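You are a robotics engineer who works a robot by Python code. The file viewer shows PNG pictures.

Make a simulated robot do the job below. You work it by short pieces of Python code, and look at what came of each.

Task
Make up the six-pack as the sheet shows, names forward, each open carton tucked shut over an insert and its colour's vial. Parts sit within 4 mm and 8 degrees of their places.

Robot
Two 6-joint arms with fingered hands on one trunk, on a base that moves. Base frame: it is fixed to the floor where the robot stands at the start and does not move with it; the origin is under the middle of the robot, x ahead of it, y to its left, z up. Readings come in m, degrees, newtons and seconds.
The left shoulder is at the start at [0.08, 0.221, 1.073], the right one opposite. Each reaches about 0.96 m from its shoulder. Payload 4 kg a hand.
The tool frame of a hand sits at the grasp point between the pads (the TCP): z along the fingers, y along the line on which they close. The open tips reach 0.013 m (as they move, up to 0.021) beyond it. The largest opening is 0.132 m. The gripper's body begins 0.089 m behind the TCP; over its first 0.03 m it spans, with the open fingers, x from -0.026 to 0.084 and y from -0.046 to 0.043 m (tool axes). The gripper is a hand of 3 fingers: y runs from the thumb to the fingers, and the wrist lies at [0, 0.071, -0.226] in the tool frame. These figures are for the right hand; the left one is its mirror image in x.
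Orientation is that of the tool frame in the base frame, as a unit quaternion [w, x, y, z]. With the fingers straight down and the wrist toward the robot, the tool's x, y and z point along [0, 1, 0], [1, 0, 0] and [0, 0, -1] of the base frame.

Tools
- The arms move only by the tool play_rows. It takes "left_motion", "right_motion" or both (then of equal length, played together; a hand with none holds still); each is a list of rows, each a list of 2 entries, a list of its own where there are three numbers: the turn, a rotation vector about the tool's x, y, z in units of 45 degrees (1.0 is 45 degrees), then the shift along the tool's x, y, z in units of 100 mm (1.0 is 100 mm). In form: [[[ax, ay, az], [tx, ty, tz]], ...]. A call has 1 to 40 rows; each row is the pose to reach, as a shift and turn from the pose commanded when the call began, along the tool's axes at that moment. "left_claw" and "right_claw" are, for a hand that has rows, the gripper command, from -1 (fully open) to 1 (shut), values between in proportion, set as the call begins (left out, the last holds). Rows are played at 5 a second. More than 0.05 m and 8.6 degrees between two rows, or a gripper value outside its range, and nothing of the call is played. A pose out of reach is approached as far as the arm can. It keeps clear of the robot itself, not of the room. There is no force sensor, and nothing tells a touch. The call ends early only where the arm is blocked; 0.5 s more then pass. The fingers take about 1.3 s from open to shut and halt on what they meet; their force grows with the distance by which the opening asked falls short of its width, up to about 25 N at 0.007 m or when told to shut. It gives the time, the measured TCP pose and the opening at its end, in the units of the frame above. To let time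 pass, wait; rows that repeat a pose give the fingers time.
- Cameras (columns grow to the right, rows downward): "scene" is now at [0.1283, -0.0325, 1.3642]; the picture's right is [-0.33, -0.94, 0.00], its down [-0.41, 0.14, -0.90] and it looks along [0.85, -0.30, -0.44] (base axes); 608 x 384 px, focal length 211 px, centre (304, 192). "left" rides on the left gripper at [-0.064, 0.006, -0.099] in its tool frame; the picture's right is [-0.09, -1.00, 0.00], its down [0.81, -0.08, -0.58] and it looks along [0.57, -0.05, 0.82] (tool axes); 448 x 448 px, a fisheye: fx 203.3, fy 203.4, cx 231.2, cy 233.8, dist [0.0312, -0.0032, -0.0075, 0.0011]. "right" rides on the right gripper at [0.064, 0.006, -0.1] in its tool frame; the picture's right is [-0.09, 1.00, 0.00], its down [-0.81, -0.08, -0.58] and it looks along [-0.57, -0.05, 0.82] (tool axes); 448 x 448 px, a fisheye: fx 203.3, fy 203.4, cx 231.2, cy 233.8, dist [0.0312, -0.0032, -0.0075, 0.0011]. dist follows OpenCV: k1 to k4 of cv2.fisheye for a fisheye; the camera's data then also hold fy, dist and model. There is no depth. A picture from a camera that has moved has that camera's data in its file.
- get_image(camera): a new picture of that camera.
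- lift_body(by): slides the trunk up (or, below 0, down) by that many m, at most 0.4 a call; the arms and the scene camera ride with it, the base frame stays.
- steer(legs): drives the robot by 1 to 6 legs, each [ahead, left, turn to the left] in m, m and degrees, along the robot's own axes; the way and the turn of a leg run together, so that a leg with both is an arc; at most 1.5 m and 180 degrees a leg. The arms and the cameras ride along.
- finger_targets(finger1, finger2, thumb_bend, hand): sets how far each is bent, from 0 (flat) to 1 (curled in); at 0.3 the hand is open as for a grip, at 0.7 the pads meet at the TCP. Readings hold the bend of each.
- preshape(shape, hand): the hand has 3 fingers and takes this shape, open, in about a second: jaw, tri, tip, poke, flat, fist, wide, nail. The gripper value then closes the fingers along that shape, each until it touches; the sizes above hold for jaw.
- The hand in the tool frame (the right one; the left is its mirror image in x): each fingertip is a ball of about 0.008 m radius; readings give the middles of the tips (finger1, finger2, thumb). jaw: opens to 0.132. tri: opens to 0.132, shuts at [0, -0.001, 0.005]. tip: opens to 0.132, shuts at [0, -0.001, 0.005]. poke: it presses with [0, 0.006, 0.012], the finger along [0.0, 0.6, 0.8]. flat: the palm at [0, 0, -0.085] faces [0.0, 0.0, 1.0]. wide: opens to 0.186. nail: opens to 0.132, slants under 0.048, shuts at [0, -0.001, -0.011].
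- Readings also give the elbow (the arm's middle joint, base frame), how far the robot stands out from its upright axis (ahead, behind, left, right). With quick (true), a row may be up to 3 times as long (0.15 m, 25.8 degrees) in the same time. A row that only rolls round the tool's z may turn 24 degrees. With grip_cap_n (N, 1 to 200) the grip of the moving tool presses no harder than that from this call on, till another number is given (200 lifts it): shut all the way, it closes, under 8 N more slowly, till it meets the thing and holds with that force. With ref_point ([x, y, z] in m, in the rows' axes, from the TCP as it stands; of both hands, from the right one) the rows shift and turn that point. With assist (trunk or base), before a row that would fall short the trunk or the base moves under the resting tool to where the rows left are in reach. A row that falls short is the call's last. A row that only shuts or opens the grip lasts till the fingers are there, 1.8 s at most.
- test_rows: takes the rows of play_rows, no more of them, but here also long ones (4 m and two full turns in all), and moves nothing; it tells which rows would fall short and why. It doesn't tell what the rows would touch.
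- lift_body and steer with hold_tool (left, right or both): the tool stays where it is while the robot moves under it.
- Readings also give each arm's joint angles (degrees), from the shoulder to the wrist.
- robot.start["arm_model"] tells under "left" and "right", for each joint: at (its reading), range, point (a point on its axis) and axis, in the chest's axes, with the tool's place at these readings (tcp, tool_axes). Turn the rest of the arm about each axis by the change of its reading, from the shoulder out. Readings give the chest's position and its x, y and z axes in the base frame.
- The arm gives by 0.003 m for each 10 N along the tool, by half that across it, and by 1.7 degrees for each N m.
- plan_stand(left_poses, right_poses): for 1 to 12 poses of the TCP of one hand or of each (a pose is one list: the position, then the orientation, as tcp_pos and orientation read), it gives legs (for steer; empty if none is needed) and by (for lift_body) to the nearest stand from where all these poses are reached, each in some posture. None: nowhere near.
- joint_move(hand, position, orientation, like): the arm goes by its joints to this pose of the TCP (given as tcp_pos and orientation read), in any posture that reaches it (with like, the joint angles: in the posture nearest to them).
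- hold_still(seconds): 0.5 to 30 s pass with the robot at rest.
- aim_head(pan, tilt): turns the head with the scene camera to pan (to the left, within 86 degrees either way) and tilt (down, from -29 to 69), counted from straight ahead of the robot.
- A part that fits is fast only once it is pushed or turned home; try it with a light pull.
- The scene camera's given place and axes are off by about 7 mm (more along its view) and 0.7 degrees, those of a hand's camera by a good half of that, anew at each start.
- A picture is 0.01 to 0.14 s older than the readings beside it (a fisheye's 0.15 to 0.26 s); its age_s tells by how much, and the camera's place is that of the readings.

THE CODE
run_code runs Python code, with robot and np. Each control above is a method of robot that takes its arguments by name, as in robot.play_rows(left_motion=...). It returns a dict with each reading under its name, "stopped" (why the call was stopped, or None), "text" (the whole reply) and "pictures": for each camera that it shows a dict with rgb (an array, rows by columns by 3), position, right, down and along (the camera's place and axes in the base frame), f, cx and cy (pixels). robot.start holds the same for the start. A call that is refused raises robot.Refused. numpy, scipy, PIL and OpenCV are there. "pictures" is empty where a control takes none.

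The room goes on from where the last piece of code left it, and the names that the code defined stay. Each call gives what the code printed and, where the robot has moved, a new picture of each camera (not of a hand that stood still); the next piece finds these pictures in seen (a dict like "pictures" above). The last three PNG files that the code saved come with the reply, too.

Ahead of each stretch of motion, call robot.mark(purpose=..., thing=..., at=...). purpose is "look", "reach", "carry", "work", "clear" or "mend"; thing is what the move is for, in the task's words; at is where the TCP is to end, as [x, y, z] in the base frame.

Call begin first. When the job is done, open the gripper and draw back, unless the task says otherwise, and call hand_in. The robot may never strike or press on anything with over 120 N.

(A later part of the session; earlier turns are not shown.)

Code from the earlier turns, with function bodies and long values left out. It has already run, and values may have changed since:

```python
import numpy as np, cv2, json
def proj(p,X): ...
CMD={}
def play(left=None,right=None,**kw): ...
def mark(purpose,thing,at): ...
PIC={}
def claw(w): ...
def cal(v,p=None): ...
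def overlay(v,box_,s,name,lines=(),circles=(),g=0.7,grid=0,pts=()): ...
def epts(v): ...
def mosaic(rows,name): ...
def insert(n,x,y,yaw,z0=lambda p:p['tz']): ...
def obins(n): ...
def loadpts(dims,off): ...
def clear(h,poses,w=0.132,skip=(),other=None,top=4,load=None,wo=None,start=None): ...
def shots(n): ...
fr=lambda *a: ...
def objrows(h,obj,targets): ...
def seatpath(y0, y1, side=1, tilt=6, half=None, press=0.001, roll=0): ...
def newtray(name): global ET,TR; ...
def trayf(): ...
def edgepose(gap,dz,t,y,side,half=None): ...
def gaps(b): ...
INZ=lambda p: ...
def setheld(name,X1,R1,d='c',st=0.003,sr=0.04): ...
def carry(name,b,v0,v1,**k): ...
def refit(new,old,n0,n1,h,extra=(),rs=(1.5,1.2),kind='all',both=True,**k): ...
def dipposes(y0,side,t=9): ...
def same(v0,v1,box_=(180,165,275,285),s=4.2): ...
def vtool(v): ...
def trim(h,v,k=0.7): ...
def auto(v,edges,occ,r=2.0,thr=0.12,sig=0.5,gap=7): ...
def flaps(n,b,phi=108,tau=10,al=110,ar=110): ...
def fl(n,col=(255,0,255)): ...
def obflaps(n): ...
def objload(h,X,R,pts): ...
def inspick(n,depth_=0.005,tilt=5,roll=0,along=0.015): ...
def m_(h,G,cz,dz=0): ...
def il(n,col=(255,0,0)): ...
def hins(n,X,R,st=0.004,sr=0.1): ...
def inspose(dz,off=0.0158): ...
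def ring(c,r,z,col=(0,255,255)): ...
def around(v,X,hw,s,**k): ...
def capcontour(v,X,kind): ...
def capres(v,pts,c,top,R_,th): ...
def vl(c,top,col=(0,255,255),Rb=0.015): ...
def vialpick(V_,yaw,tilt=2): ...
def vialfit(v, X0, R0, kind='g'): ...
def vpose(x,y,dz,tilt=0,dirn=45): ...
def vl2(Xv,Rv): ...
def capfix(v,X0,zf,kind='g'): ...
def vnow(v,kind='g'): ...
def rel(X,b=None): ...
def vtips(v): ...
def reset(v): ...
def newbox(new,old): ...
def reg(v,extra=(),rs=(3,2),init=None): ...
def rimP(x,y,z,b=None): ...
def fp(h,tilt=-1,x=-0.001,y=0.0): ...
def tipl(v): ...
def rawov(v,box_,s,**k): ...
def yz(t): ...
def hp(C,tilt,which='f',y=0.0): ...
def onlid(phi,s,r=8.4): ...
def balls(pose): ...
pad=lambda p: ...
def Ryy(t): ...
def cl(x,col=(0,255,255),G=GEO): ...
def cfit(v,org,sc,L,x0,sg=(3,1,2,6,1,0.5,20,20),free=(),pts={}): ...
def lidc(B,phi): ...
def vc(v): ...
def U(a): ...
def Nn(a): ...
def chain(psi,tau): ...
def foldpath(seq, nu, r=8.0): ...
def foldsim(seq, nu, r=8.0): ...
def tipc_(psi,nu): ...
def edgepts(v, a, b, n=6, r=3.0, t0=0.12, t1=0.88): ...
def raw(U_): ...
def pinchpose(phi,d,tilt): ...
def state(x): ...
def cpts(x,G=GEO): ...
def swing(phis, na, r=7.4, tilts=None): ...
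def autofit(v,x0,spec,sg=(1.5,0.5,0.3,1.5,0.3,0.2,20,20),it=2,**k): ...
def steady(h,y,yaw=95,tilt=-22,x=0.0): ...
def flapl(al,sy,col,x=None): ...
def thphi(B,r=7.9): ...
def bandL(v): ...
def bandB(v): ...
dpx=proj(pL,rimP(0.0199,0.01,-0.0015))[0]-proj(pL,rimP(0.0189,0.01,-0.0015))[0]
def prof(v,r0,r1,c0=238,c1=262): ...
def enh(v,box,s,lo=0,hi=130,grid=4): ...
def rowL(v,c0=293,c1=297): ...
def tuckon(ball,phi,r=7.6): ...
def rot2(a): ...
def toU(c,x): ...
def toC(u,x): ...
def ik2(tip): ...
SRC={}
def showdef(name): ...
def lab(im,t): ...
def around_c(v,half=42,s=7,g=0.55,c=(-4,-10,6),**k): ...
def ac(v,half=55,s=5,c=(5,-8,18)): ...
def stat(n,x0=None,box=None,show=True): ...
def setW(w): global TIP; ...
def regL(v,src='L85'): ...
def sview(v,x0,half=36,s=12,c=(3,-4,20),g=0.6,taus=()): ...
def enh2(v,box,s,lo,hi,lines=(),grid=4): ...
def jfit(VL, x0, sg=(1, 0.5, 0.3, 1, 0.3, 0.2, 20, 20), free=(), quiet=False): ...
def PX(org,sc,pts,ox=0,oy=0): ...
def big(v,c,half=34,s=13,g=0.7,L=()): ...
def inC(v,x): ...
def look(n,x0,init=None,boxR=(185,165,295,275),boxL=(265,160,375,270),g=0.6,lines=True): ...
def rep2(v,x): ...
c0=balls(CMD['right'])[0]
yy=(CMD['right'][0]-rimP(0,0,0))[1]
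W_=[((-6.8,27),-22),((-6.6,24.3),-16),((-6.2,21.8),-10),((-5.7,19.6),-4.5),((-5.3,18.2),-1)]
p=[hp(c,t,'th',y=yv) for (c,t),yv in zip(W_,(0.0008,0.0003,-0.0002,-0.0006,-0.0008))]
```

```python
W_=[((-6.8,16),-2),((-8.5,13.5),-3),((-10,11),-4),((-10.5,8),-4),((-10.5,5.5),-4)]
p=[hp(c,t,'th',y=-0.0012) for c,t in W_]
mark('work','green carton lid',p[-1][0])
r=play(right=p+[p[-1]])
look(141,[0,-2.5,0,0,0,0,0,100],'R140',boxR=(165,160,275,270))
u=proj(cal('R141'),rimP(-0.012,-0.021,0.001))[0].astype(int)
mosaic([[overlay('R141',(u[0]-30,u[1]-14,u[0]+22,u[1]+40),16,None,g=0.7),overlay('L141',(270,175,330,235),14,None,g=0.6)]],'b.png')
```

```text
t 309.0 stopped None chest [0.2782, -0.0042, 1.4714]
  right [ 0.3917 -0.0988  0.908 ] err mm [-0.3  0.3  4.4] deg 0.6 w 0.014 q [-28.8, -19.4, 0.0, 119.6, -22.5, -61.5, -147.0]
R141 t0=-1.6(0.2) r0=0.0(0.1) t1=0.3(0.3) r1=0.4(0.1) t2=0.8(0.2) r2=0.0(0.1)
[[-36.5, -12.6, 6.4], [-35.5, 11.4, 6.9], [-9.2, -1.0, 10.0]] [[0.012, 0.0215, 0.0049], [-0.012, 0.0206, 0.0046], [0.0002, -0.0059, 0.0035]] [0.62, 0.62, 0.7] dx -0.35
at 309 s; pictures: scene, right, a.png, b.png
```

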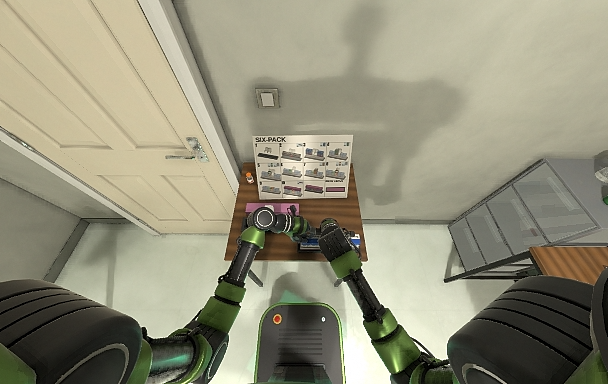

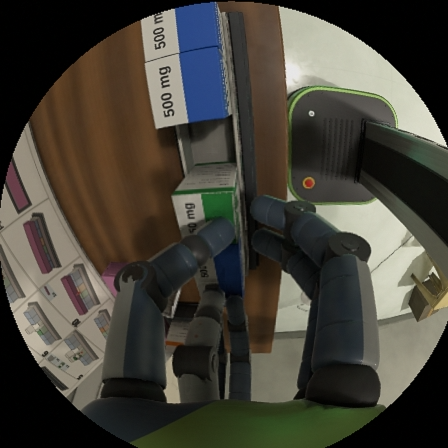

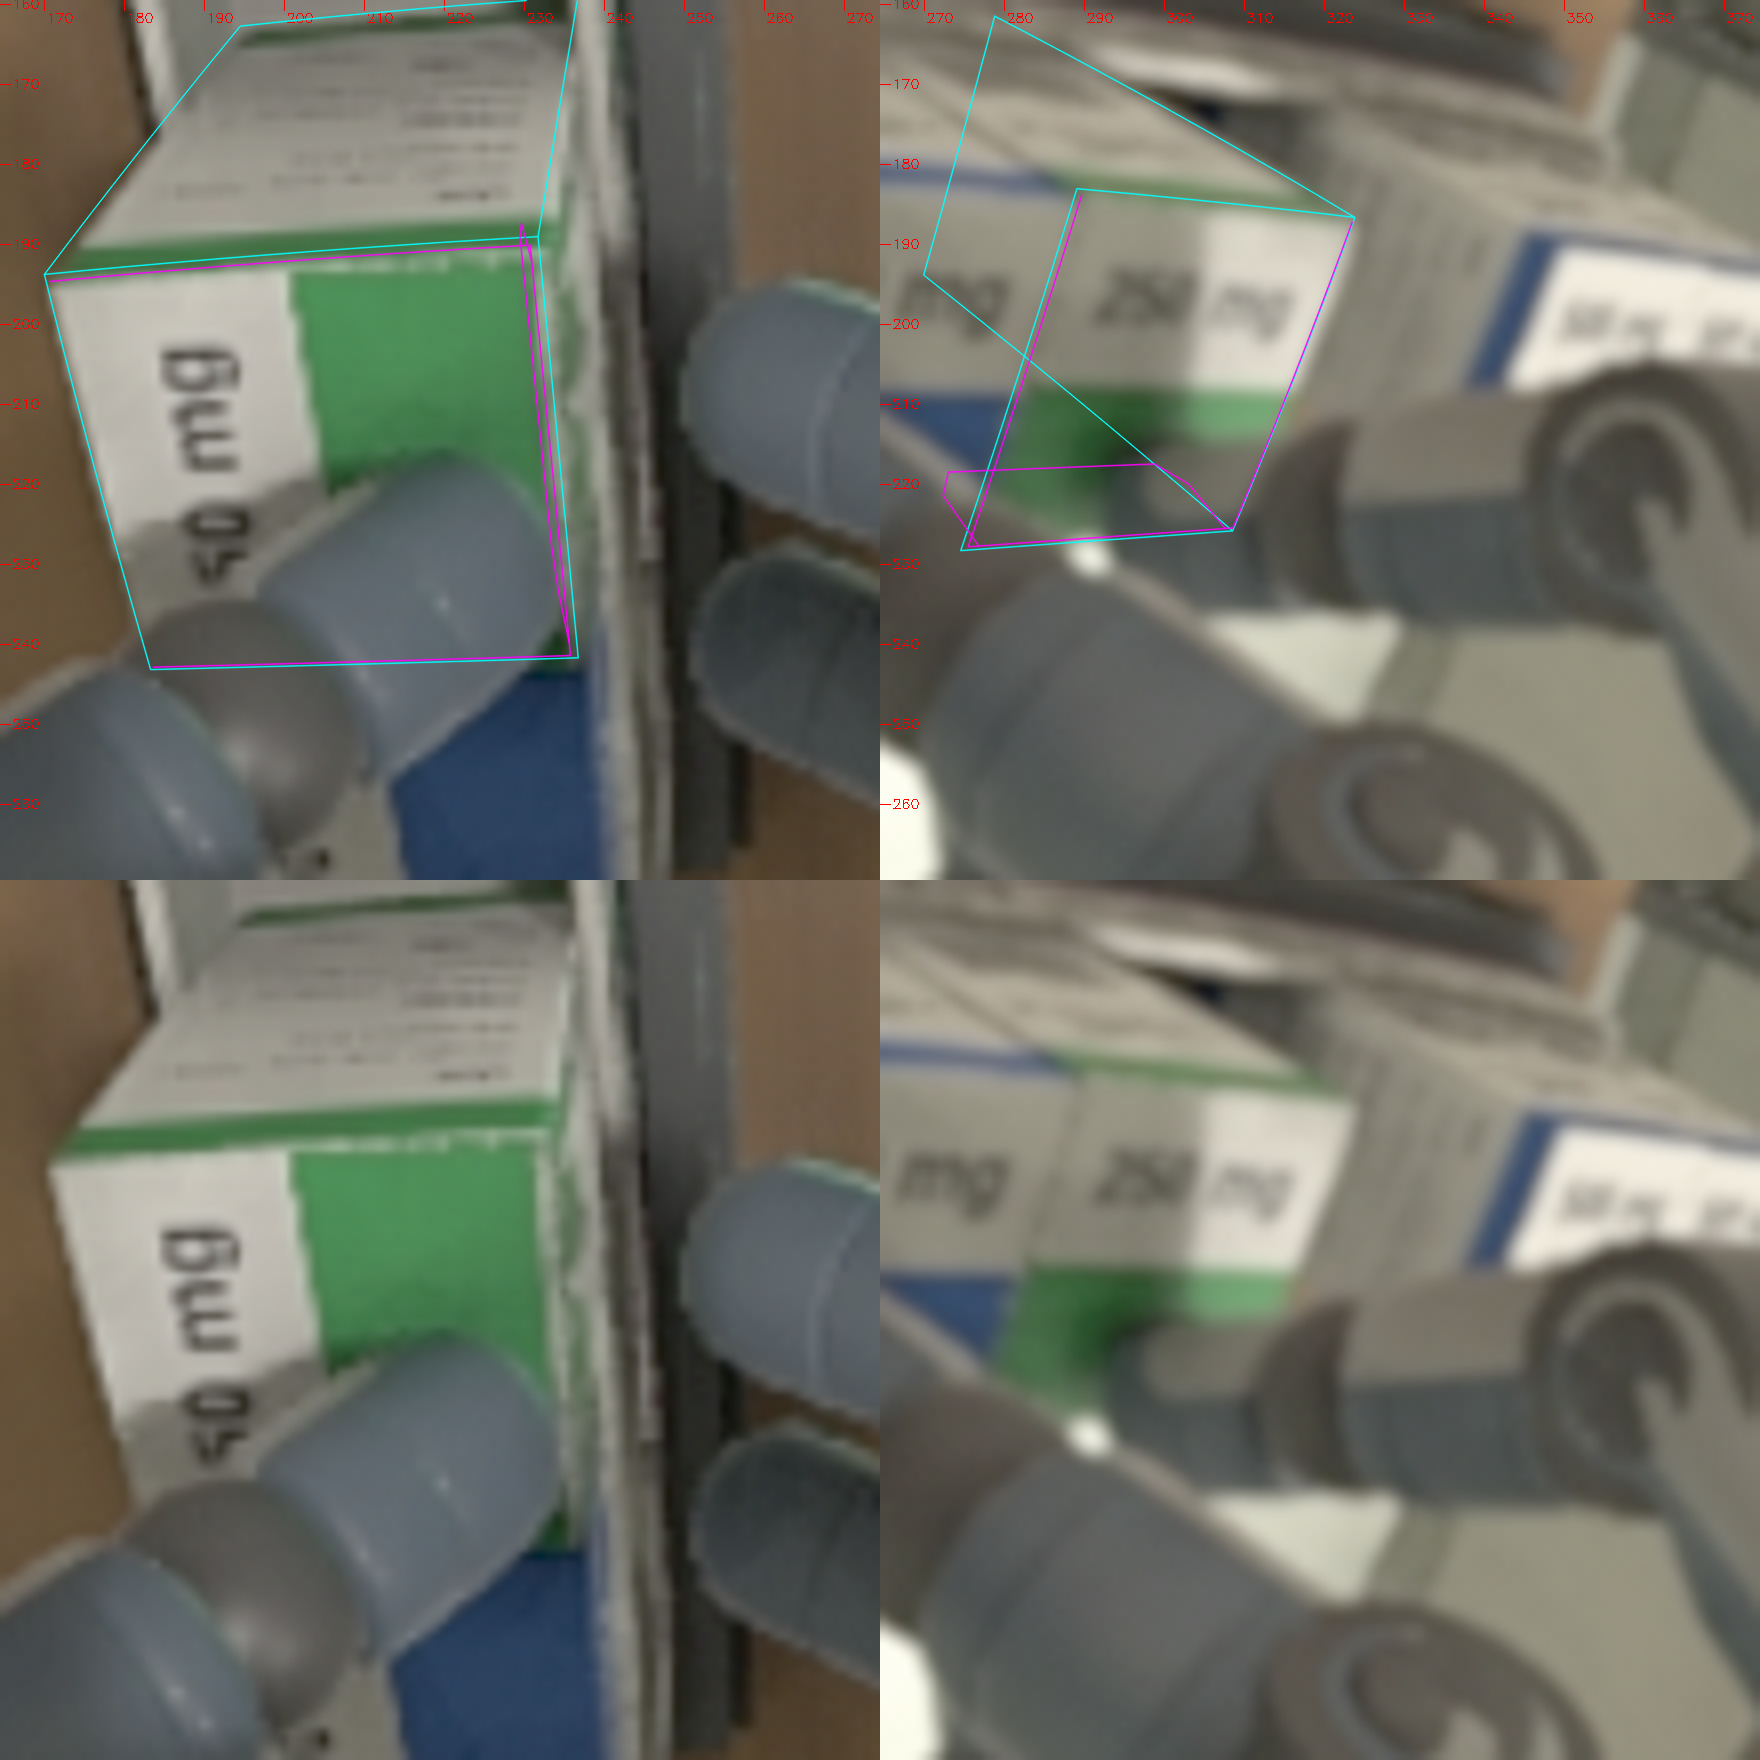

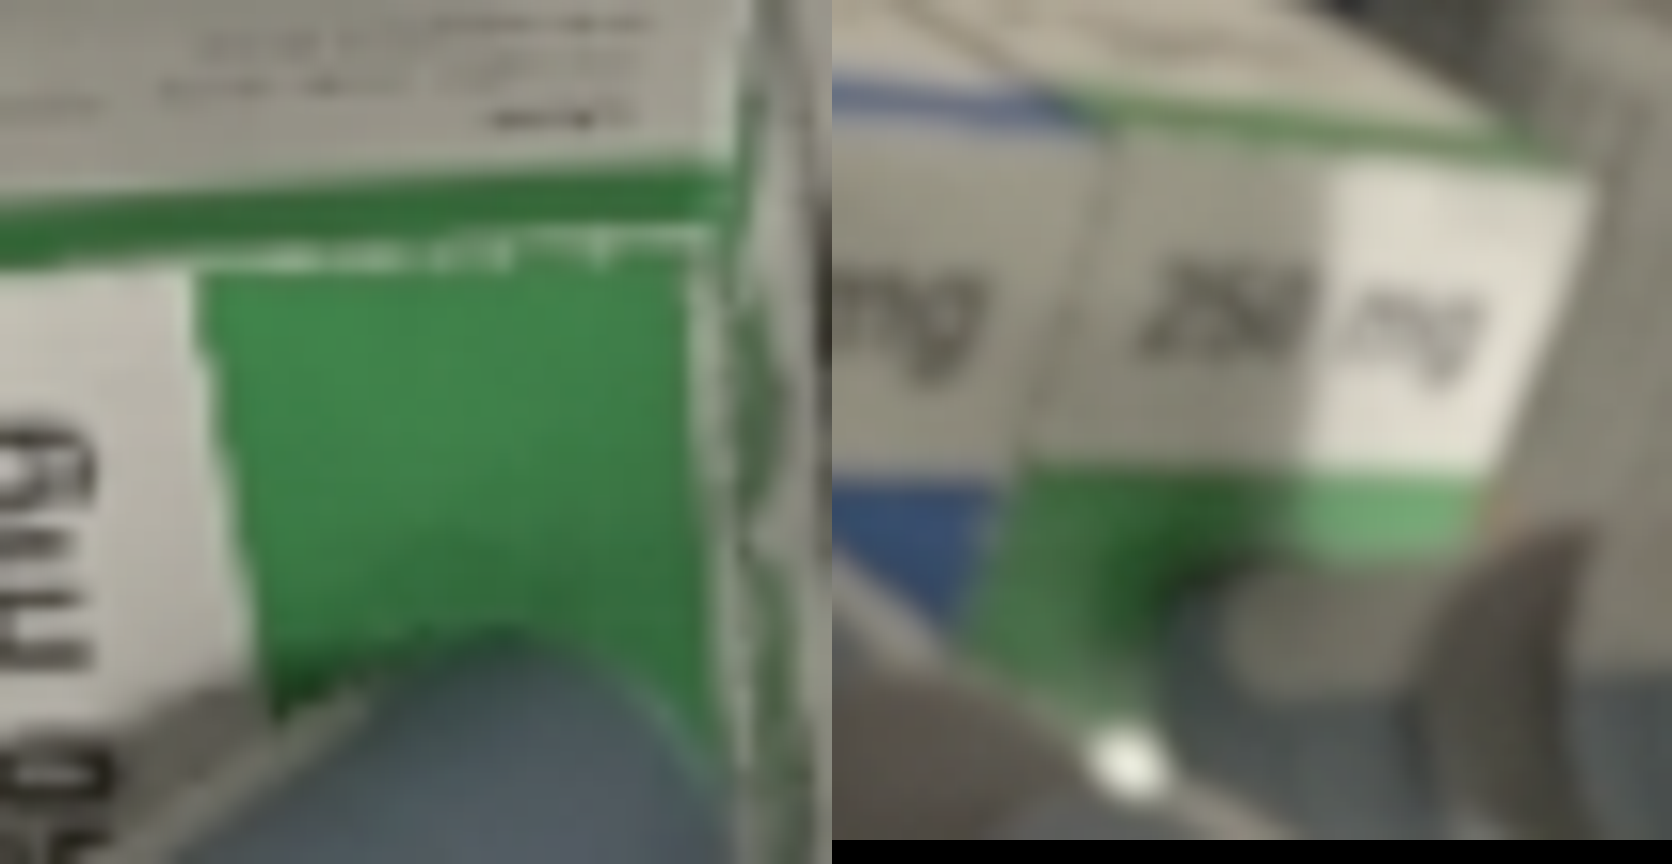

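```python
W_=[((-10.5,9),-4),((-10,12.5),-5),((-9.3,16),-7)]
p=[hp(c,t,'th',y=-0.0012) for c,t in W_]
mark('clear','green carton lid',p[-1][0])
r=play(right=p)
look(142,[0,-1.5,0,0,0,0,0,100],'R141',boxR=(165,160,275,270))
```

```text
t 310.2 stopped None chest [0.2781, -0.0043, 1.4714]
  right [ 0.3913 -0.099   0.9136] err mm [-1.8  0.1 -0.2] deg 0.3 w 0.0159 q [-30.1, -20.8, 0.0, 120.8, -25.1, -59.8, -144.9]
R142 t0=-0.9(0.2) r0=-0.1(0.1) t1=-0.3(0.3) r1=0.4(0.1) t2=1.7(0.2) r2=-0.2(0.1)
[[-37.0, -13.1, 9.7], [-36.1, 10.9, 10.2], [-9.1, -1.6, 14.5]] [[0.012, 0.0215, 0.0049], [-0.012, 0.0206, 0.0046], [0.0004, -0.0068, 0.0034]] [0.62, 0.62, 0.73] dx 0.07
at 310 s; pictures: scene, right, a.png
```

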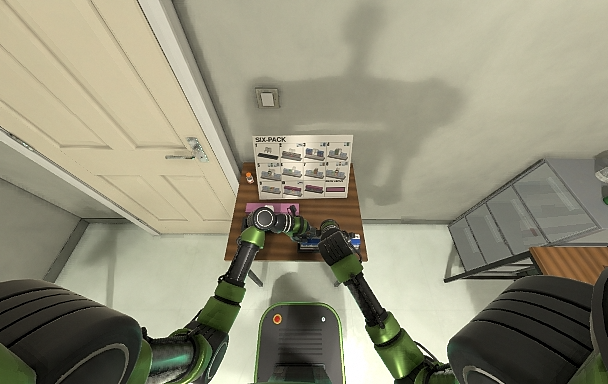

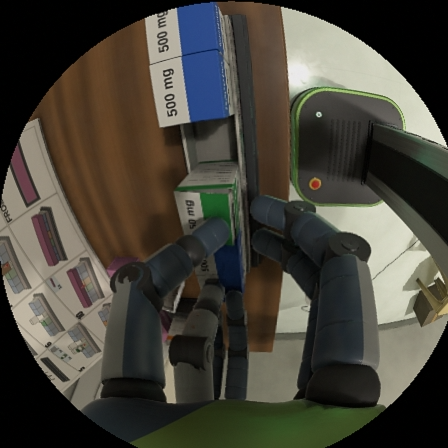

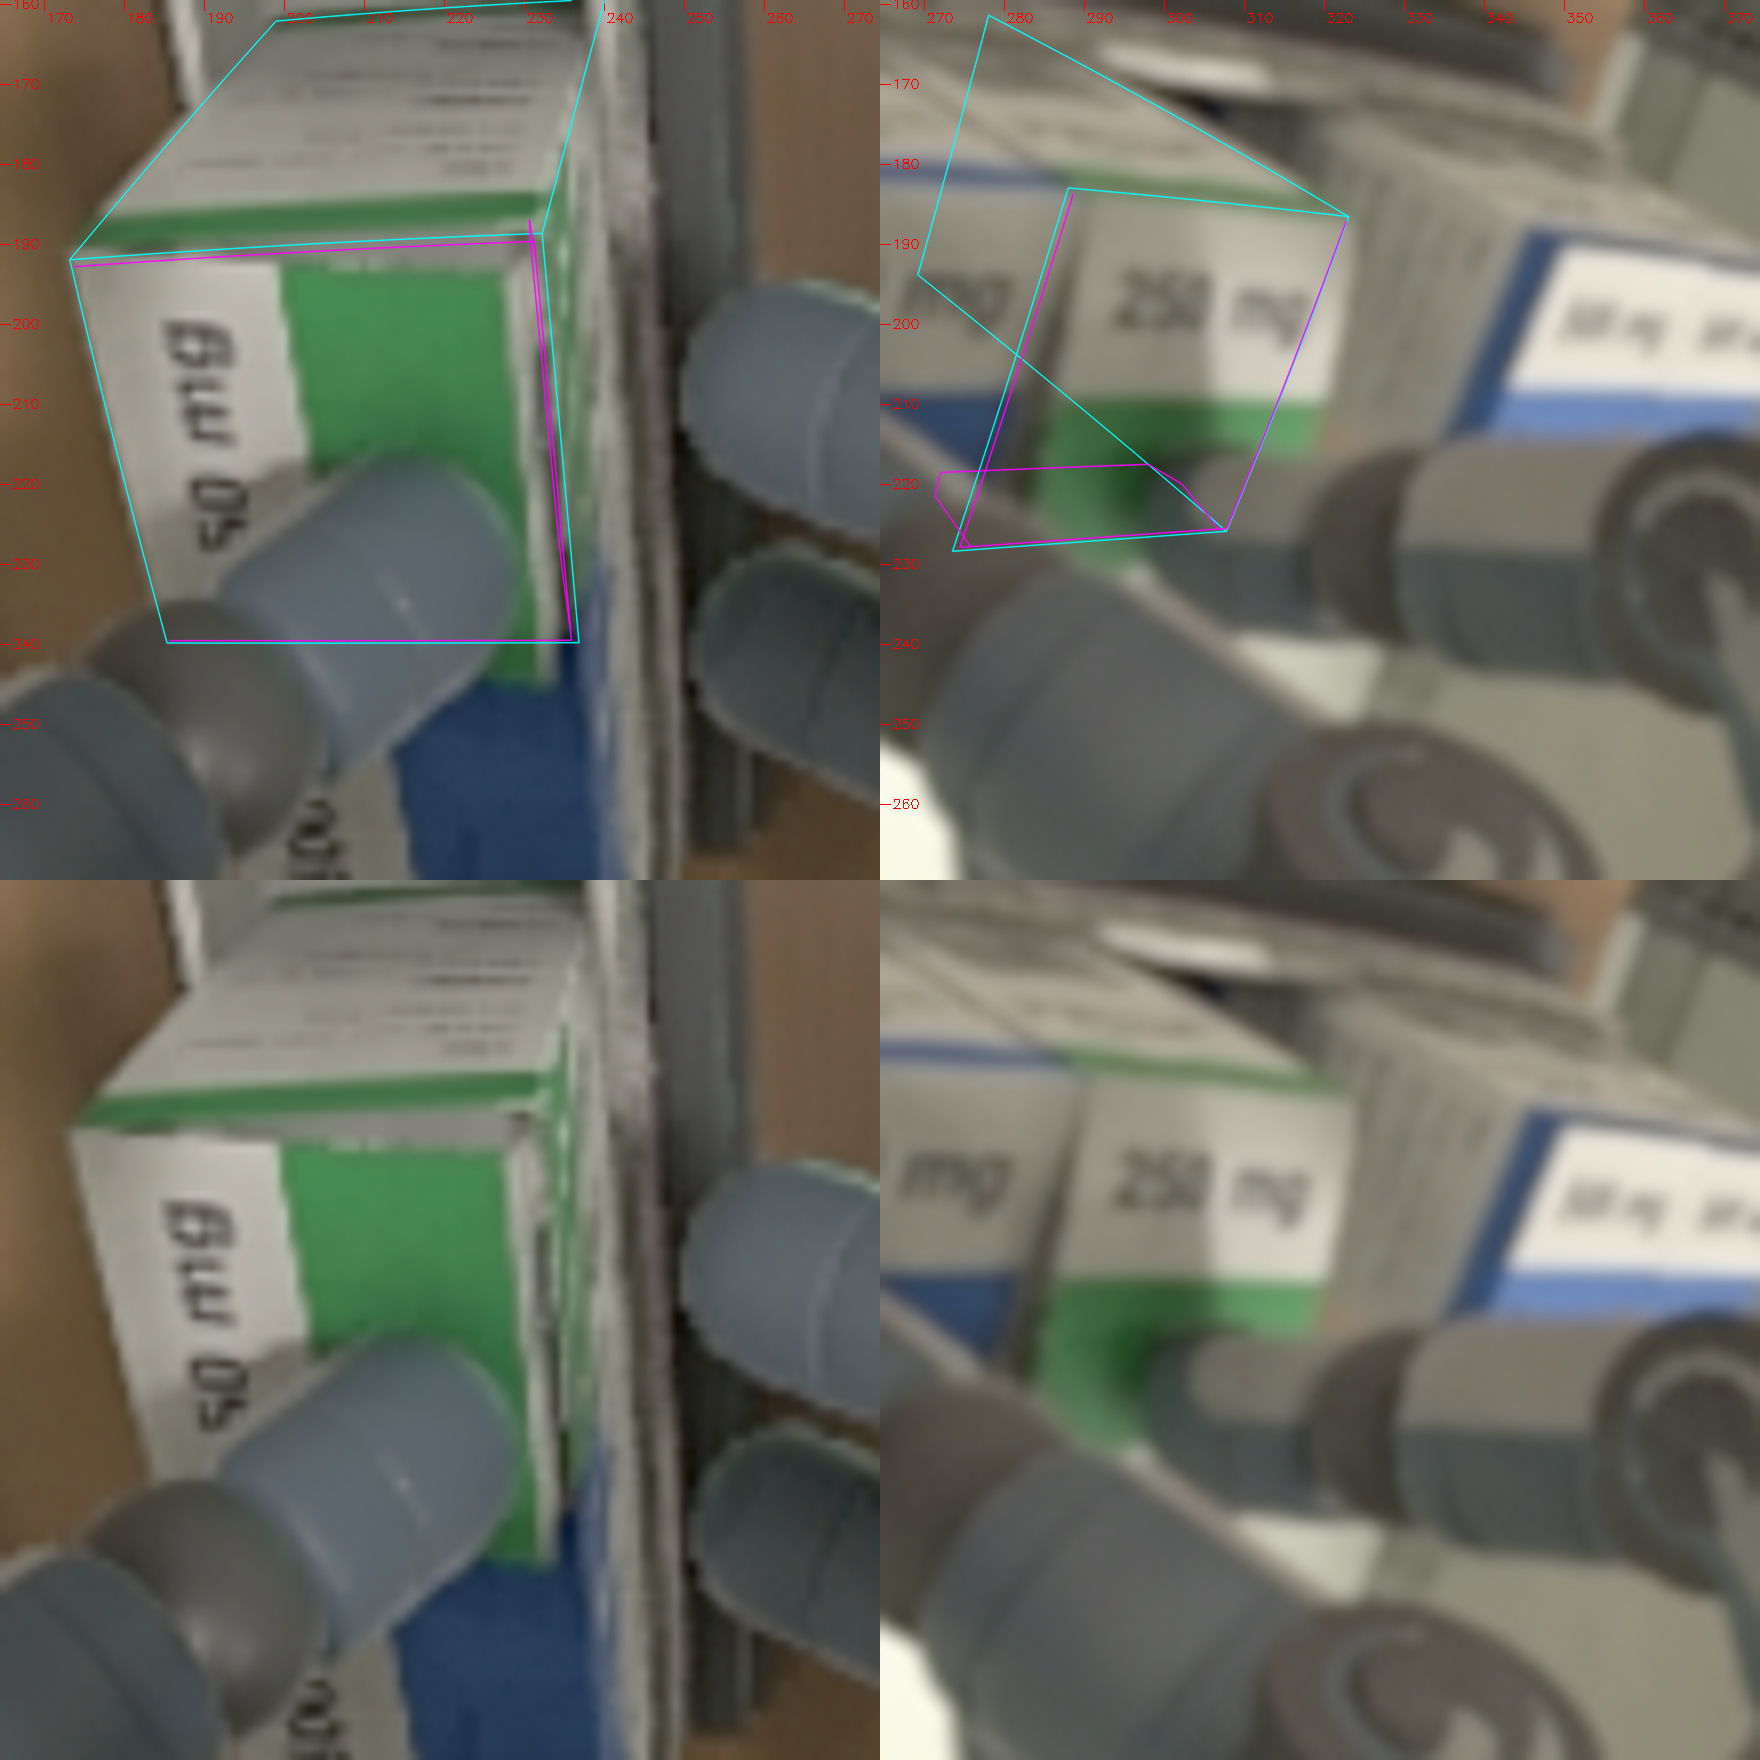

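```python
trim('right','R142',0.6)
TIP={'f':np.array([0.0148,0.0052]),'th':np.array([-0.0160,0.0042])}
print(balls(CMD['right']),rel(CMD['right'][0]))
off=np.array([-1.0,0.2])
W_=[((-30,11),-14),((-28.3,11),-21),((-25.5,10.8),-26),((-22.5,11),-27),((-19.8,14.8),-26.5),((-16.8,19),-25.5),((-13.3,22.5),-24.5),((-9,25),-24),((-5,25.5),-24),((-3.8,21),-24.5),((-4.3,15),-25),((-5.5,11.3),-25),((-6,9.8),-25)]
p=[hp(np.array(c)-off,t,'f',y=-0.0012) for c,t in W_]
for q in p:
    f,t=balls(q); print(f+off,t+off,round(thphi(t+off,8.7),1),end='; ')
mark('mend','tuck flap of the green carton',p[-1][0])
r=play(right=p,right_claw=claw(0.015),grip_cap_n=200)
look(143,[0,-1.5,0,0,0,0,60,102],'R138',boxR=(195,160,305,270))
```

```text
trim right [-0.5 -0.1 -1.9] [0.3  0.26 0.23]
[array([-30.1,  10.9]), array([ 0.4, 15.6])] [-16.   -1.1  17.9]
[-30.  11.] [-0.4 19.4] 26.4; [-28.3  11. ] [ 0.1 23. ] 33.7; [-25.5  10.8] [ 1.7 25.2] 39.2; [-22.5  11. ] [ 4.5 25.9] 44.0; [-19.8  14.8] [ 7.3 29.4] 52.7; [-16.8  19. ] [10.6 33.2] 61.6; [-13.3  22.5] [14.3 36.2] 69.4; [-9. 25.] [18.7 38.4] 77.1; [-5.  25.5] [22.7 38.9] 83.3; [-3.8 21. ] [23.8 34.7] 84.3; [-4.3 15. ] [23.2 28.9] 81.9; [-5.5 11.3] [22.  25.2] 77.8; [-6.   9.8] [21.5 23.7] 75.7; t 313.5 stopped None chest [0.2782, -0.0045, 1.4714]
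  right [ 0.4141 -0.0999  0.9169] err mm [-0.9 -0.8  1.6] deg 0.4 w 0.0159 q [-35.7, -26.0, 0.0, 117.7, -50.4, -43.9, -121.8]
R143 t0=-0.0(0.2) r0=0.1(0.1) t1=0.9(0.2) r1=0.1(0.1) t2=0.6(0.2) r2=-0.1(0.1)
[[-5.8, -12.8, 9.2], [-5.4, 11.1, 9.5], [22.4, -0.3, 23.4]] [[0.0121, 0.0156, 0.0049], [-0.0118, 0.0153, 0.0048], [-0.0006, -0.0159, 0.0042]] [0.66, 0.66, 0.65] dx -0.2
at 314 s; pictures: scene, right, a.png
```

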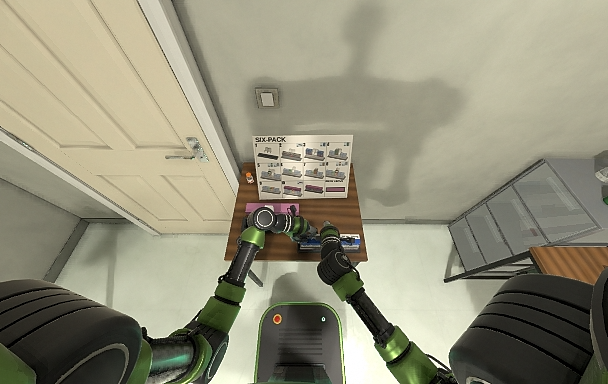

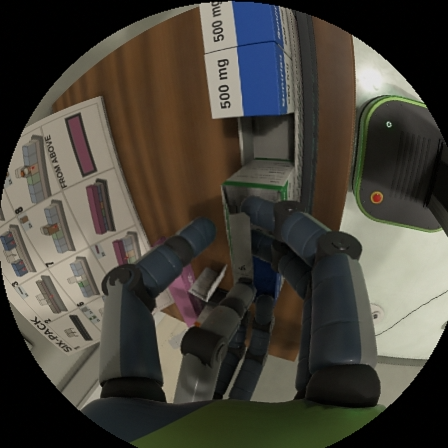

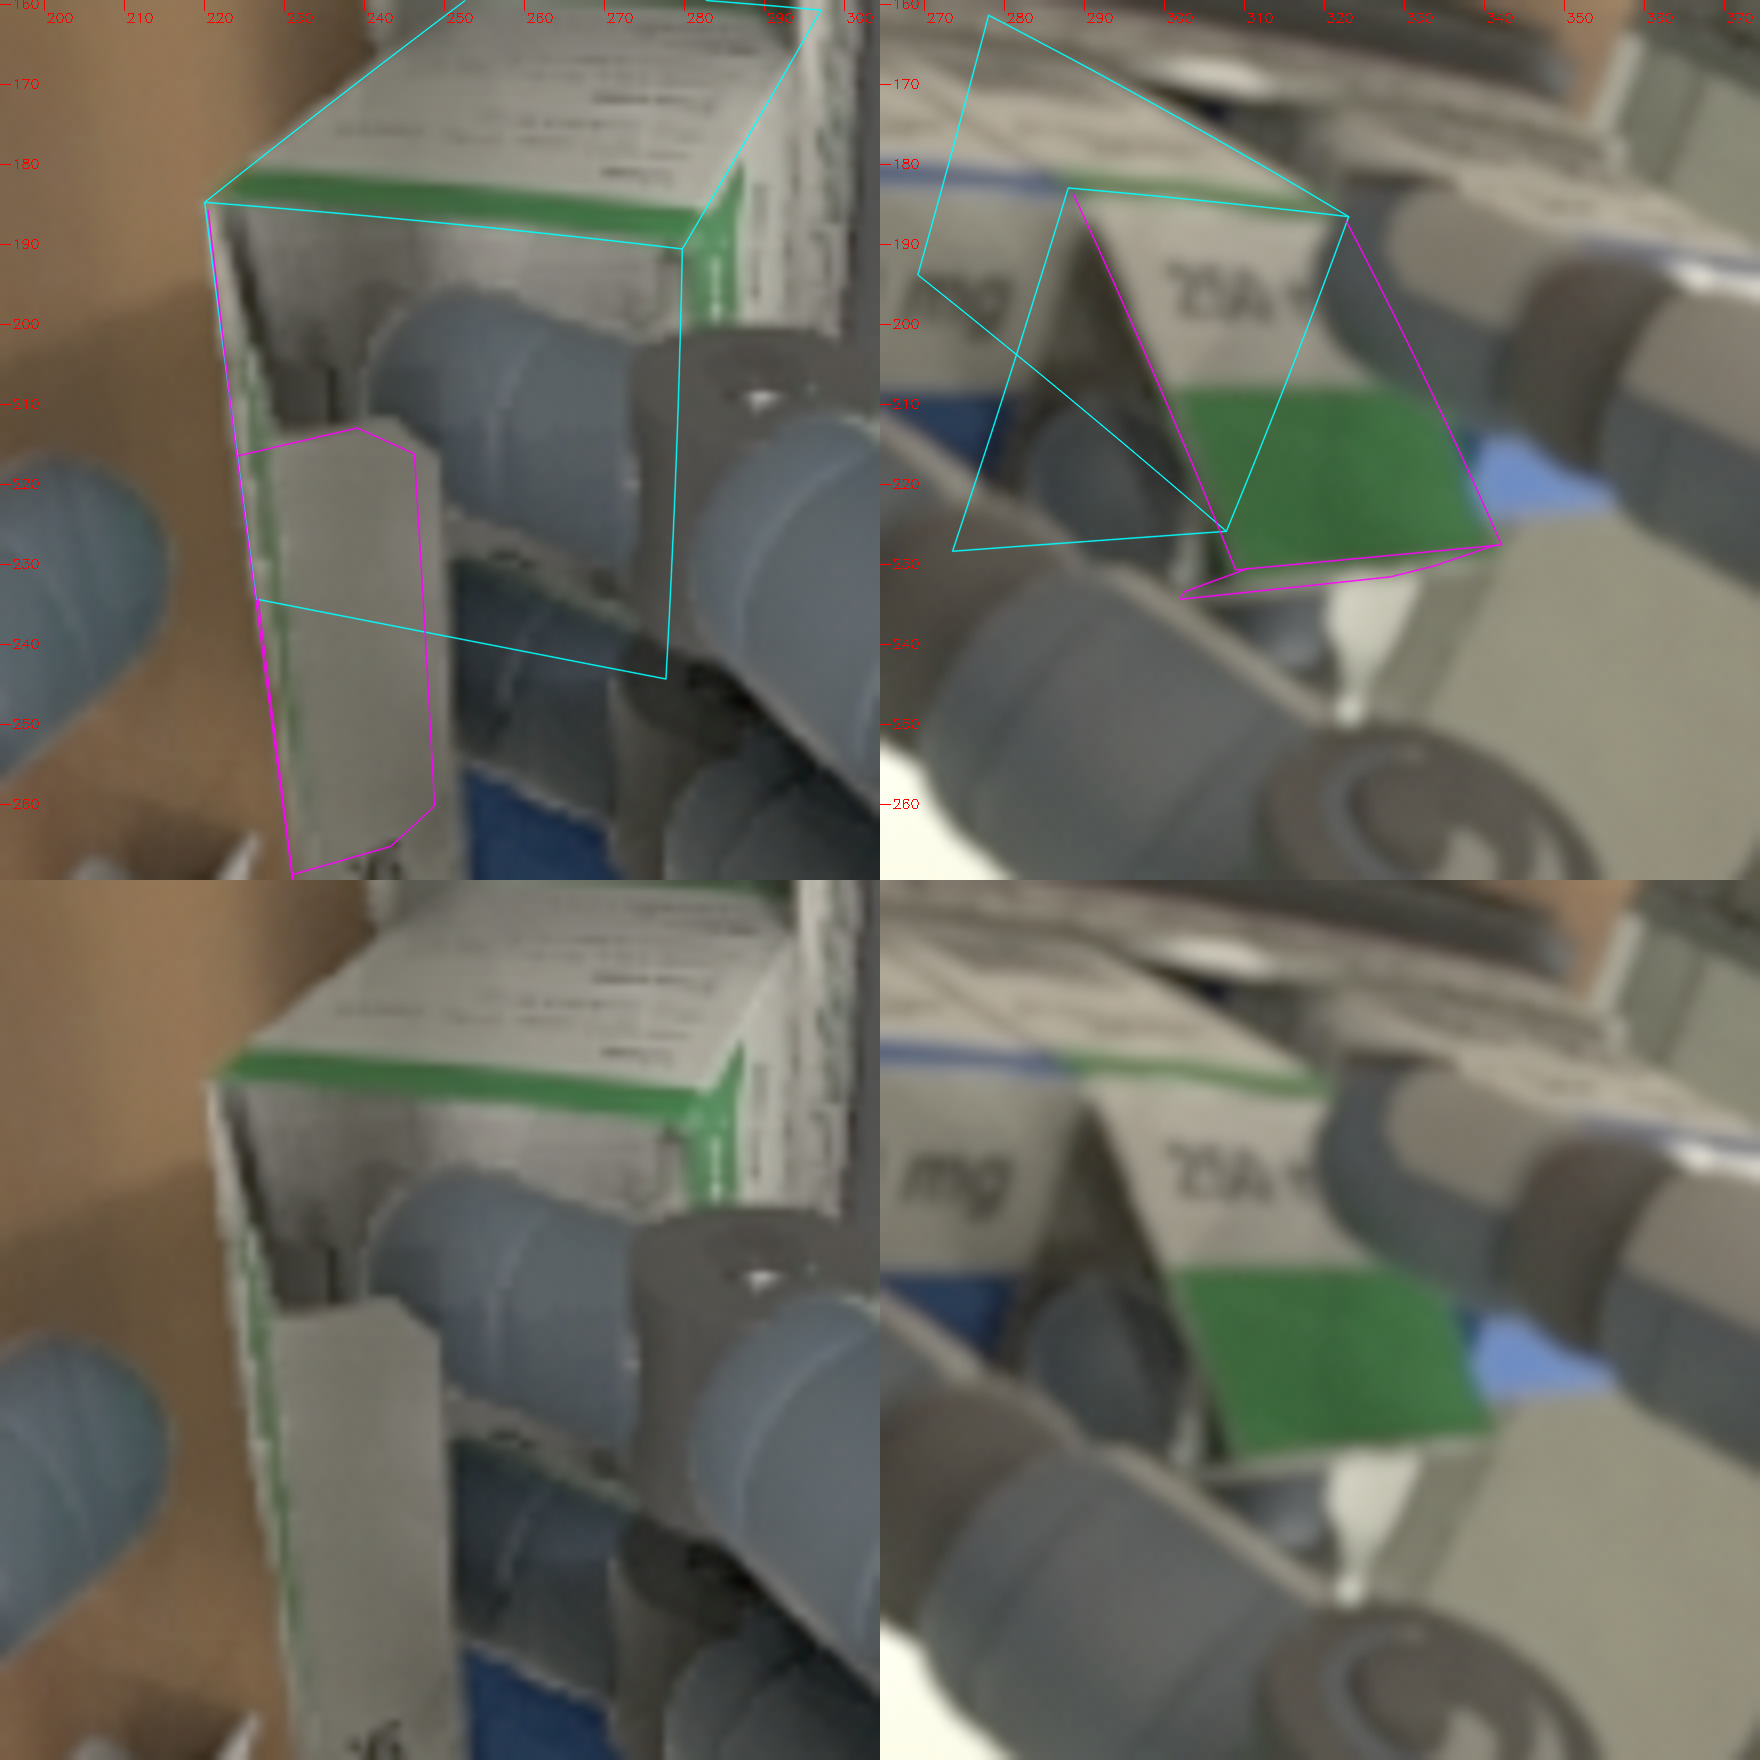

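```python
import linecache
SRC={}
for k,v in list(linecache.cache.items()):
    if k.startswith('code'):
        try: SRC[int(k[4:])]=''.join(v[2])
        except Exception as e: pass
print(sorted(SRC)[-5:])
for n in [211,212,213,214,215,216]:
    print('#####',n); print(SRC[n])
```

```text
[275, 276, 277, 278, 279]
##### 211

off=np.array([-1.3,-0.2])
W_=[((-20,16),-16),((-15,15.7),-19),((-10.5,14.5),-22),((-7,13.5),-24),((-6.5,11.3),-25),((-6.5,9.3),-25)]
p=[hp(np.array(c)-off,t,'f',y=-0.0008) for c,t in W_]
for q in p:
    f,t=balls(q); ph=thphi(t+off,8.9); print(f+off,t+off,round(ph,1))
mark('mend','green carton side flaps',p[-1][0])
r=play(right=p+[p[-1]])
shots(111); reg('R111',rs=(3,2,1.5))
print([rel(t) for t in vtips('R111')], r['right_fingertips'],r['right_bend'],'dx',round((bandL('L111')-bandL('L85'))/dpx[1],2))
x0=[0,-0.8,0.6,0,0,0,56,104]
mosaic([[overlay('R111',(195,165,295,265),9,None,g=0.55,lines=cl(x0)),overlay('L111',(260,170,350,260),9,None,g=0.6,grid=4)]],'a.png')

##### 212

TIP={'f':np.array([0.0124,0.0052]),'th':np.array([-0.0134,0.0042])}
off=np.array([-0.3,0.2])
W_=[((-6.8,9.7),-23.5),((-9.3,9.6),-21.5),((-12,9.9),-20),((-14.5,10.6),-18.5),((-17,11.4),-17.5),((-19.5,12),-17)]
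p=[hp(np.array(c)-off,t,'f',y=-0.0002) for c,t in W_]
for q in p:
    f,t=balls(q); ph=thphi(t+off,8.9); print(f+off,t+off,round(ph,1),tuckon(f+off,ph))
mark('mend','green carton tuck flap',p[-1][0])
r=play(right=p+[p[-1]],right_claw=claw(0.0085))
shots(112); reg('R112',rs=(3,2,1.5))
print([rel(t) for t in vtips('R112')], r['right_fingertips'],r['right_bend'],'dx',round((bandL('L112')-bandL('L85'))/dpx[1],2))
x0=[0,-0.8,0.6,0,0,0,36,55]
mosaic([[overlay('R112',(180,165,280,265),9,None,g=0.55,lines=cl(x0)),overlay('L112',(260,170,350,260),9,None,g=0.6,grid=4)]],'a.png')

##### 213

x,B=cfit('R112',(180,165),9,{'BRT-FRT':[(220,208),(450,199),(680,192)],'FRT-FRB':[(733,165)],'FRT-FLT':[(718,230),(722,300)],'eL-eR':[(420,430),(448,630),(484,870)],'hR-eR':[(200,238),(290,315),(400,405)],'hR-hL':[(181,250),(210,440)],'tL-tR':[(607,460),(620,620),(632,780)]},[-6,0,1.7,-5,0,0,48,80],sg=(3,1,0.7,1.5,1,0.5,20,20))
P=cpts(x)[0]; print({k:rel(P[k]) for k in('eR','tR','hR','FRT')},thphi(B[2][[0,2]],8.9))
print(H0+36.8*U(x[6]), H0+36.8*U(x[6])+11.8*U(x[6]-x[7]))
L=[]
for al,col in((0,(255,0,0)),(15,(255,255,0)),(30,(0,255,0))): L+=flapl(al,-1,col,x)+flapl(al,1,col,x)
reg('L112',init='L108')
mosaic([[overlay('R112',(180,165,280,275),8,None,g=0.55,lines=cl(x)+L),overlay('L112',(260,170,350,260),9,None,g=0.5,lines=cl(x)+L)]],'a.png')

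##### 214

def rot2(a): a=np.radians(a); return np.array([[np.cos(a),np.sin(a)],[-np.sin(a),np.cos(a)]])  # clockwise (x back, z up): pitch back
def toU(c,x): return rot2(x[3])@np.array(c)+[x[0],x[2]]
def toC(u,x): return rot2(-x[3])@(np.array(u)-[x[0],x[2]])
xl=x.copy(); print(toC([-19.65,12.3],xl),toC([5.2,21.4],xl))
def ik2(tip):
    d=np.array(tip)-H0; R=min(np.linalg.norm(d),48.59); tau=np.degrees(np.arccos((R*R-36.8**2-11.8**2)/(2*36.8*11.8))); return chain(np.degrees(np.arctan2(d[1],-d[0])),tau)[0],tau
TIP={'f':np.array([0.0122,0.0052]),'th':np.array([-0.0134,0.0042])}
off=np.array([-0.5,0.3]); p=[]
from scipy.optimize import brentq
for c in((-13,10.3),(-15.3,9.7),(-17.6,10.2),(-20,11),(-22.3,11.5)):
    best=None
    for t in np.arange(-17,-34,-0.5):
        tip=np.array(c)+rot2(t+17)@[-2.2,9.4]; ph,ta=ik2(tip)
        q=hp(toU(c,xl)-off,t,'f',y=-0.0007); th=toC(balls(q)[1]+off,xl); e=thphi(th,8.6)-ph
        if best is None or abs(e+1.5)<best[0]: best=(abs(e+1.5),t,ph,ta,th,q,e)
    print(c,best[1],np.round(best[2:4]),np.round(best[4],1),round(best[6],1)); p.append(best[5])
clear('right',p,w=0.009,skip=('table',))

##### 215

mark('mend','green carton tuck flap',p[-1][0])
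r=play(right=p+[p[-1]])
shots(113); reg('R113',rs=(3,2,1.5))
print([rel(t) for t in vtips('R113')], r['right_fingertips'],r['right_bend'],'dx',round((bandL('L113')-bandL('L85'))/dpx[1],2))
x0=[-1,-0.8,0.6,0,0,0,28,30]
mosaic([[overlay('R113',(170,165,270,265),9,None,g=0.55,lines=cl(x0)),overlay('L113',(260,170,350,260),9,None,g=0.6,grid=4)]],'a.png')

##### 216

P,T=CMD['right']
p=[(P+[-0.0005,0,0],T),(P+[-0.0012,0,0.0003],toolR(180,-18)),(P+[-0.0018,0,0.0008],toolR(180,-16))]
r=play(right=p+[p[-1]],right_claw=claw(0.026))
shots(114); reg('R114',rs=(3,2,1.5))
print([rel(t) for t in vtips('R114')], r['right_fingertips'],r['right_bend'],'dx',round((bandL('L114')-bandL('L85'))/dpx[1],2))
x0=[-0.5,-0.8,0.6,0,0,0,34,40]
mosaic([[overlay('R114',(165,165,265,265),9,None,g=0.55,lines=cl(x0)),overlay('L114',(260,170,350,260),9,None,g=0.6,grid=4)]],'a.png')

at 314 s; pictures: none, as the robot has not moved
```

```python
import re
def showdef2(name):
    last=None
    for n in sorted(SRC):
        m=re.search(r'^def '+name+r'\(.*?(?=^\S|\Z)',SRC[n]+'\n',re.S|re.M) 
        s=SRC[n]
        i=s.find('def '+name+'(')
        if i>=0 and (i==0 or s[i-1]=='\n'):
            lines=s[i:].split('\n'); out=[lines[0]]
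            for l in lines[1:]:
                if l.startswith(' ') or l=='' : out.append(l)
                else: break
            last=(n,'\n'.join(out))
    if last: print('#',last[0]); print(last[1].rstrip())
for nm in ['hp','balls','thphi','tuckon','rel','rimP','U','Nn','chain','foldsim','cpts','cl','look','jfit','pinchpose','steady','setW','play','path','claw','toolR','shots','state','flapl']:
    showdef2(nm)
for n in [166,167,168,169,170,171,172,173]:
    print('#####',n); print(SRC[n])
```

```text
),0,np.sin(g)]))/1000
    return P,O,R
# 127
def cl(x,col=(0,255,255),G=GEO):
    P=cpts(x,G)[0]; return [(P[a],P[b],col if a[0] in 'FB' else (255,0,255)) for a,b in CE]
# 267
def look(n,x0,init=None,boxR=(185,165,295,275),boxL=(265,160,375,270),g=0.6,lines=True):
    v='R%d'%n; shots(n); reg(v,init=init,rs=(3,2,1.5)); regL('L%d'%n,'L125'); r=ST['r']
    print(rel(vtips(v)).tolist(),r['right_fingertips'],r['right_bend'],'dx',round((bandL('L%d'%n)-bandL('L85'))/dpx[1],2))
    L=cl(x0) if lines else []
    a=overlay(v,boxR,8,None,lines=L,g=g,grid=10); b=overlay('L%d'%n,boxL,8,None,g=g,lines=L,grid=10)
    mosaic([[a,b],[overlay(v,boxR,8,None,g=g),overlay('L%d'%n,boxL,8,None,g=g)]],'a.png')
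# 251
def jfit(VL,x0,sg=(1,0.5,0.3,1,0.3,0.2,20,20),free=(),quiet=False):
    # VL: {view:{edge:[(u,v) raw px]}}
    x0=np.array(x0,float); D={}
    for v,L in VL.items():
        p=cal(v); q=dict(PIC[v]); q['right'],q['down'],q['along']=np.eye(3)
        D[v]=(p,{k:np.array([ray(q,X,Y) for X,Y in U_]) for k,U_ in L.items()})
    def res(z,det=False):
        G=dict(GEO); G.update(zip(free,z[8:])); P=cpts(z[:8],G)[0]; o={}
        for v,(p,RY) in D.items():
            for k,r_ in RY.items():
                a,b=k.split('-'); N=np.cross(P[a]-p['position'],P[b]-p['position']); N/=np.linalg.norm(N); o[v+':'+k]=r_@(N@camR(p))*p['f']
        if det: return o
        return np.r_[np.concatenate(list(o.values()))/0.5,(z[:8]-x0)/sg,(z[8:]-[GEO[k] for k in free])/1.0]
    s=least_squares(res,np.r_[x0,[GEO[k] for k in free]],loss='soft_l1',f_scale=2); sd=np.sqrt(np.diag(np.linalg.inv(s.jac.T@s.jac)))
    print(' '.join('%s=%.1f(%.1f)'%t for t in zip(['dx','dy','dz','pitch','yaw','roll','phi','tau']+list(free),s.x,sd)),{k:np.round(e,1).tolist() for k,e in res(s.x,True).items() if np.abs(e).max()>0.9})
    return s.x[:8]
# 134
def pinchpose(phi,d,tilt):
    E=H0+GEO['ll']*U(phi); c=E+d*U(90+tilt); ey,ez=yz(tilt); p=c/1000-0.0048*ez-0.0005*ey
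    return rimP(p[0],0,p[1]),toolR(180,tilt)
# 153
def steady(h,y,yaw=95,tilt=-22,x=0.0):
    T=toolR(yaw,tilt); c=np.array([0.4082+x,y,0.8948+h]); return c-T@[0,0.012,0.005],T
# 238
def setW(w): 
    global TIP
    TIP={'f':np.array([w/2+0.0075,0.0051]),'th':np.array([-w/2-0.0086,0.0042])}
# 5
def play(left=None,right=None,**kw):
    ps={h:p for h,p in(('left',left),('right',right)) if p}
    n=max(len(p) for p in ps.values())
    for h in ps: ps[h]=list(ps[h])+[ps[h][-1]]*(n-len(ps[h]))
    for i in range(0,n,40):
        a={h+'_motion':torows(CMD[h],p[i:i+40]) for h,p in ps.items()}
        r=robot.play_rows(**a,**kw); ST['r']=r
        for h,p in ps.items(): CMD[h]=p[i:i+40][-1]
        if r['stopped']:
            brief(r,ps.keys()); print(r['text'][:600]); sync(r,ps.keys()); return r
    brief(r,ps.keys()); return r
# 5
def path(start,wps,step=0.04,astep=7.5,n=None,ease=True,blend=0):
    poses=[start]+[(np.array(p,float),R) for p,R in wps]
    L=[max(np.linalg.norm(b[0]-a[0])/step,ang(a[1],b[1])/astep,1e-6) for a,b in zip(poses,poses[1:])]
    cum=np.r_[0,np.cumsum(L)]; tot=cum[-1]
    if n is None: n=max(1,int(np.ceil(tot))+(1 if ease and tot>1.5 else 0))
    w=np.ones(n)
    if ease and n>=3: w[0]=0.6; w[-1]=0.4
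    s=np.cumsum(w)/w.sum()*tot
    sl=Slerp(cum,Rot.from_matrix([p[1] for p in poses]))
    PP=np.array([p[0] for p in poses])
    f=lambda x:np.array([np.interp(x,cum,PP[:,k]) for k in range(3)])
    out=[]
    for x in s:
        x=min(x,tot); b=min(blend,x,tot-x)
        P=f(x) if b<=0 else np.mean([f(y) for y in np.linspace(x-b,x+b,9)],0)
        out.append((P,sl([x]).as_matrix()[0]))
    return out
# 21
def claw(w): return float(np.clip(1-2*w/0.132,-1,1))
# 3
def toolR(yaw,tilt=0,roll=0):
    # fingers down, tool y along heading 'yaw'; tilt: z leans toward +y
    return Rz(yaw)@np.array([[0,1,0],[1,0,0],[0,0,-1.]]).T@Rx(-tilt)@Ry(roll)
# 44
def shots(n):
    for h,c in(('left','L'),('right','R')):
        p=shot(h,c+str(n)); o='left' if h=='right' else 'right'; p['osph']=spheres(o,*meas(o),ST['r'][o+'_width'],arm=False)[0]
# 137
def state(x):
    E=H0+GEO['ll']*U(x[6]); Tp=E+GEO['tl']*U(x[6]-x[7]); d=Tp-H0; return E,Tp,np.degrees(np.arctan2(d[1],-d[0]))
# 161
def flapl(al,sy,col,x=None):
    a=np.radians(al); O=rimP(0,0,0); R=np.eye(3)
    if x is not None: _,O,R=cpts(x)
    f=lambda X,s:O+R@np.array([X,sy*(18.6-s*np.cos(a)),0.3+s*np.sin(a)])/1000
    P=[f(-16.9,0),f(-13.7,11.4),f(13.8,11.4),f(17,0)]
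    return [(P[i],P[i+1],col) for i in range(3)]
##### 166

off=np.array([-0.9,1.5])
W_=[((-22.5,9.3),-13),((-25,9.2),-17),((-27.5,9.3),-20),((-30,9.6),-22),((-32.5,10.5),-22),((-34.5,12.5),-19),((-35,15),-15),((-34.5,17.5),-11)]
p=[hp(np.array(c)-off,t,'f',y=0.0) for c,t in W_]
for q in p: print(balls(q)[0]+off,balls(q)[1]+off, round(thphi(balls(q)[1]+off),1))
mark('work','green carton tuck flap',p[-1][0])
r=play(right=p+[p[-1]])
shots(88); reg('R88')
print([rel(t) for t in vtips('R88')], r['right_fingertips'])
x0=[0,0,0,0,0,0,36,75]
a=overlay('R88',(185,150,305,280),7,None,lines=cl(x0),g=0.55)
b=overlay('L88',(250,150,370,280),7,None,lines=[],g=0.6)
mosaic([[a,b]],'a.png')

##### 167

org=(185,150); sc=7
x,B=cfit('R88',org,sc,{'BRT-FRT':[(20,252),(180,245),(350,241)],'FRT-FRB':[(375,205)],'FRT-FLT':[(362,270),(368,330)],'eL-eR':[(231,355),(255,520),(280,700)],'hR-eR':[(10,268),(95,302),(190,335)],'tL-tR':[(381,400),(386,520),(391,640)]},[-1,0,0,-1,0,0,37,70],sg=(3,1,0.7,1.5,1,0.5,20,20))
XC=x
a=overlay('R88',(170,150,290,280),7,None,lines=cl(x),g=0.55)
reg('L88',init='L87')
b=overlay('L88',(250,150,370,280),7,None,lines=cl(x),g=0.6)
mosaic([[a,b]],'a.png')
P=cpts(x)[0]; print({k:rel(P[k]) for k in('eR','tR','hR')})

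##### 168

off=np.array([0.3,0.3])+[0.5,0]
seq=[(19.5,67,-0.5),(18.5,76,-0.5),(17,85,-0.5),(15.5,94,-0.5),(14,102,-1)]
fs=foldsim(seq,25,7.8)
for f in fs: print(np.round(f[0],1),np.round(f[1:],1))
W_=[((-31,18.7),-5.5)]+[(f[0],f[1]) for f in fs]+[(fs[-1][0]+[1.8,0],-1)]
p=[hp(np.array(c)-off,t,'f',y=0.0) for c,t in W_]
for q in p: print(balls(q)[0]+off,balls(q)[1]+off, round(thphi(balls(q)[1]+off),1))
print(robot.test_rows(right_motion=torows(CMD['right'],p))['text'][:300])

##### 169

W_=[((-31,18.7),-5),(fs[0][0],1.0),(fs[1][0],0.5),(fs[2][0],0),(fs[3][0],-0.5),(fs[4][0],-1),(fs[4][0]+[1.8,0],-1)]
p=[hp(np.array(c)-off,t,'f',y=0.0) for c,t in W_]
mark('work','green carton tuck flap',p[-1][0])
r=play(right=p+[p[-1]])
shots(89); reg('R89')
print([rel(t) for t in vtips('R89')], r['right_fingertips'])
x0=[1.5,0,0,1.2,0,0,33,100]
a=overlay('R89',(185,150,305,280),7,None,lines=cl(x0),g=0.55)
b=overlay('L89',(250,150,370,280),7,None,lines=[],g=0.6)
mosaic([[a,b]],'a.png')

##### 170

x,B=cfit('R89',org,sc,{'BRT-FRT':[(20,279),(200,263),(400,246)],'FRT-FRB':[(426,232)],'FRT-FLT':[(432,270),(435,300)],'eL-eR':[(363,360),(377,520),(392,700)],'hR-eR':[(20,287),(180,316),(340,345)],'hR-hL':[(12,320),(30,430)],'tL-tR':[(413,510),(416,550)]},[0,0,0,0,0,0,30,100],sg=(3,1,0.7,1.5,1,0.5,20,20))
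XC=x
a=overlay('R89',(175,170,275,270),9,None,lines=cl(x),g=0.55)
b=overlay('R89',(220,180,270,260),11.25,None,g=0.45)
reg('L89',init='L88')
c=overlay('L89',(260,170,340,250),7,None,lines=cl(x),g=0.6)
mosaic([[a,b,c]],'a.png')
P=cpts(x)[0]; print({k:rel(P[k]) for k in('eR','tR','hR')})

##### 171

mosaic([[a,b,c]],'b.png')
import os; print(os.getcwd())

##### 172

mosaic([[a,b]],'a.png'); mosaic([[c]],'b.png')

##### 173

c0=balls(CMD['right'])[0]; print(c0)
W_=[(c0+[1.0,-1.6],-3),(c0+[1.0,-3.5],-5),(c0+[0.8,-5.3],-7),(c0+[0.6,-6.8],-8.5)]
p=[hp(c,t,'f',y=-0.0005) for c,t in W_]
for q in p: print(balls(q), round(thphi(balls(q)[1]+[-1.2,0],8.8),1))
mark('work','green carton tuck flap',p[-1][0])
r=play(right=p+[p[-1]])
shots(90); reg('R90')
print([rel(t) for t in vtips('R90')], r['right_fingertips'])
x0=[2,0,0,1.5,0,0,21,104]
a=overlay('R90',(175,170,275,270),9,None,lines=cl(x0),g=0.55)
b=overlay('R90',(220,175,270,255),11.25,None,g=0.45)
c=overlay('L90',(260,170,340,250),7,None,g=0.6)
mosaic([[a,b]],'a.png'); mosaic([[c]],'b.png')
at 314 s; pictures: none, as the robot has not moved
```

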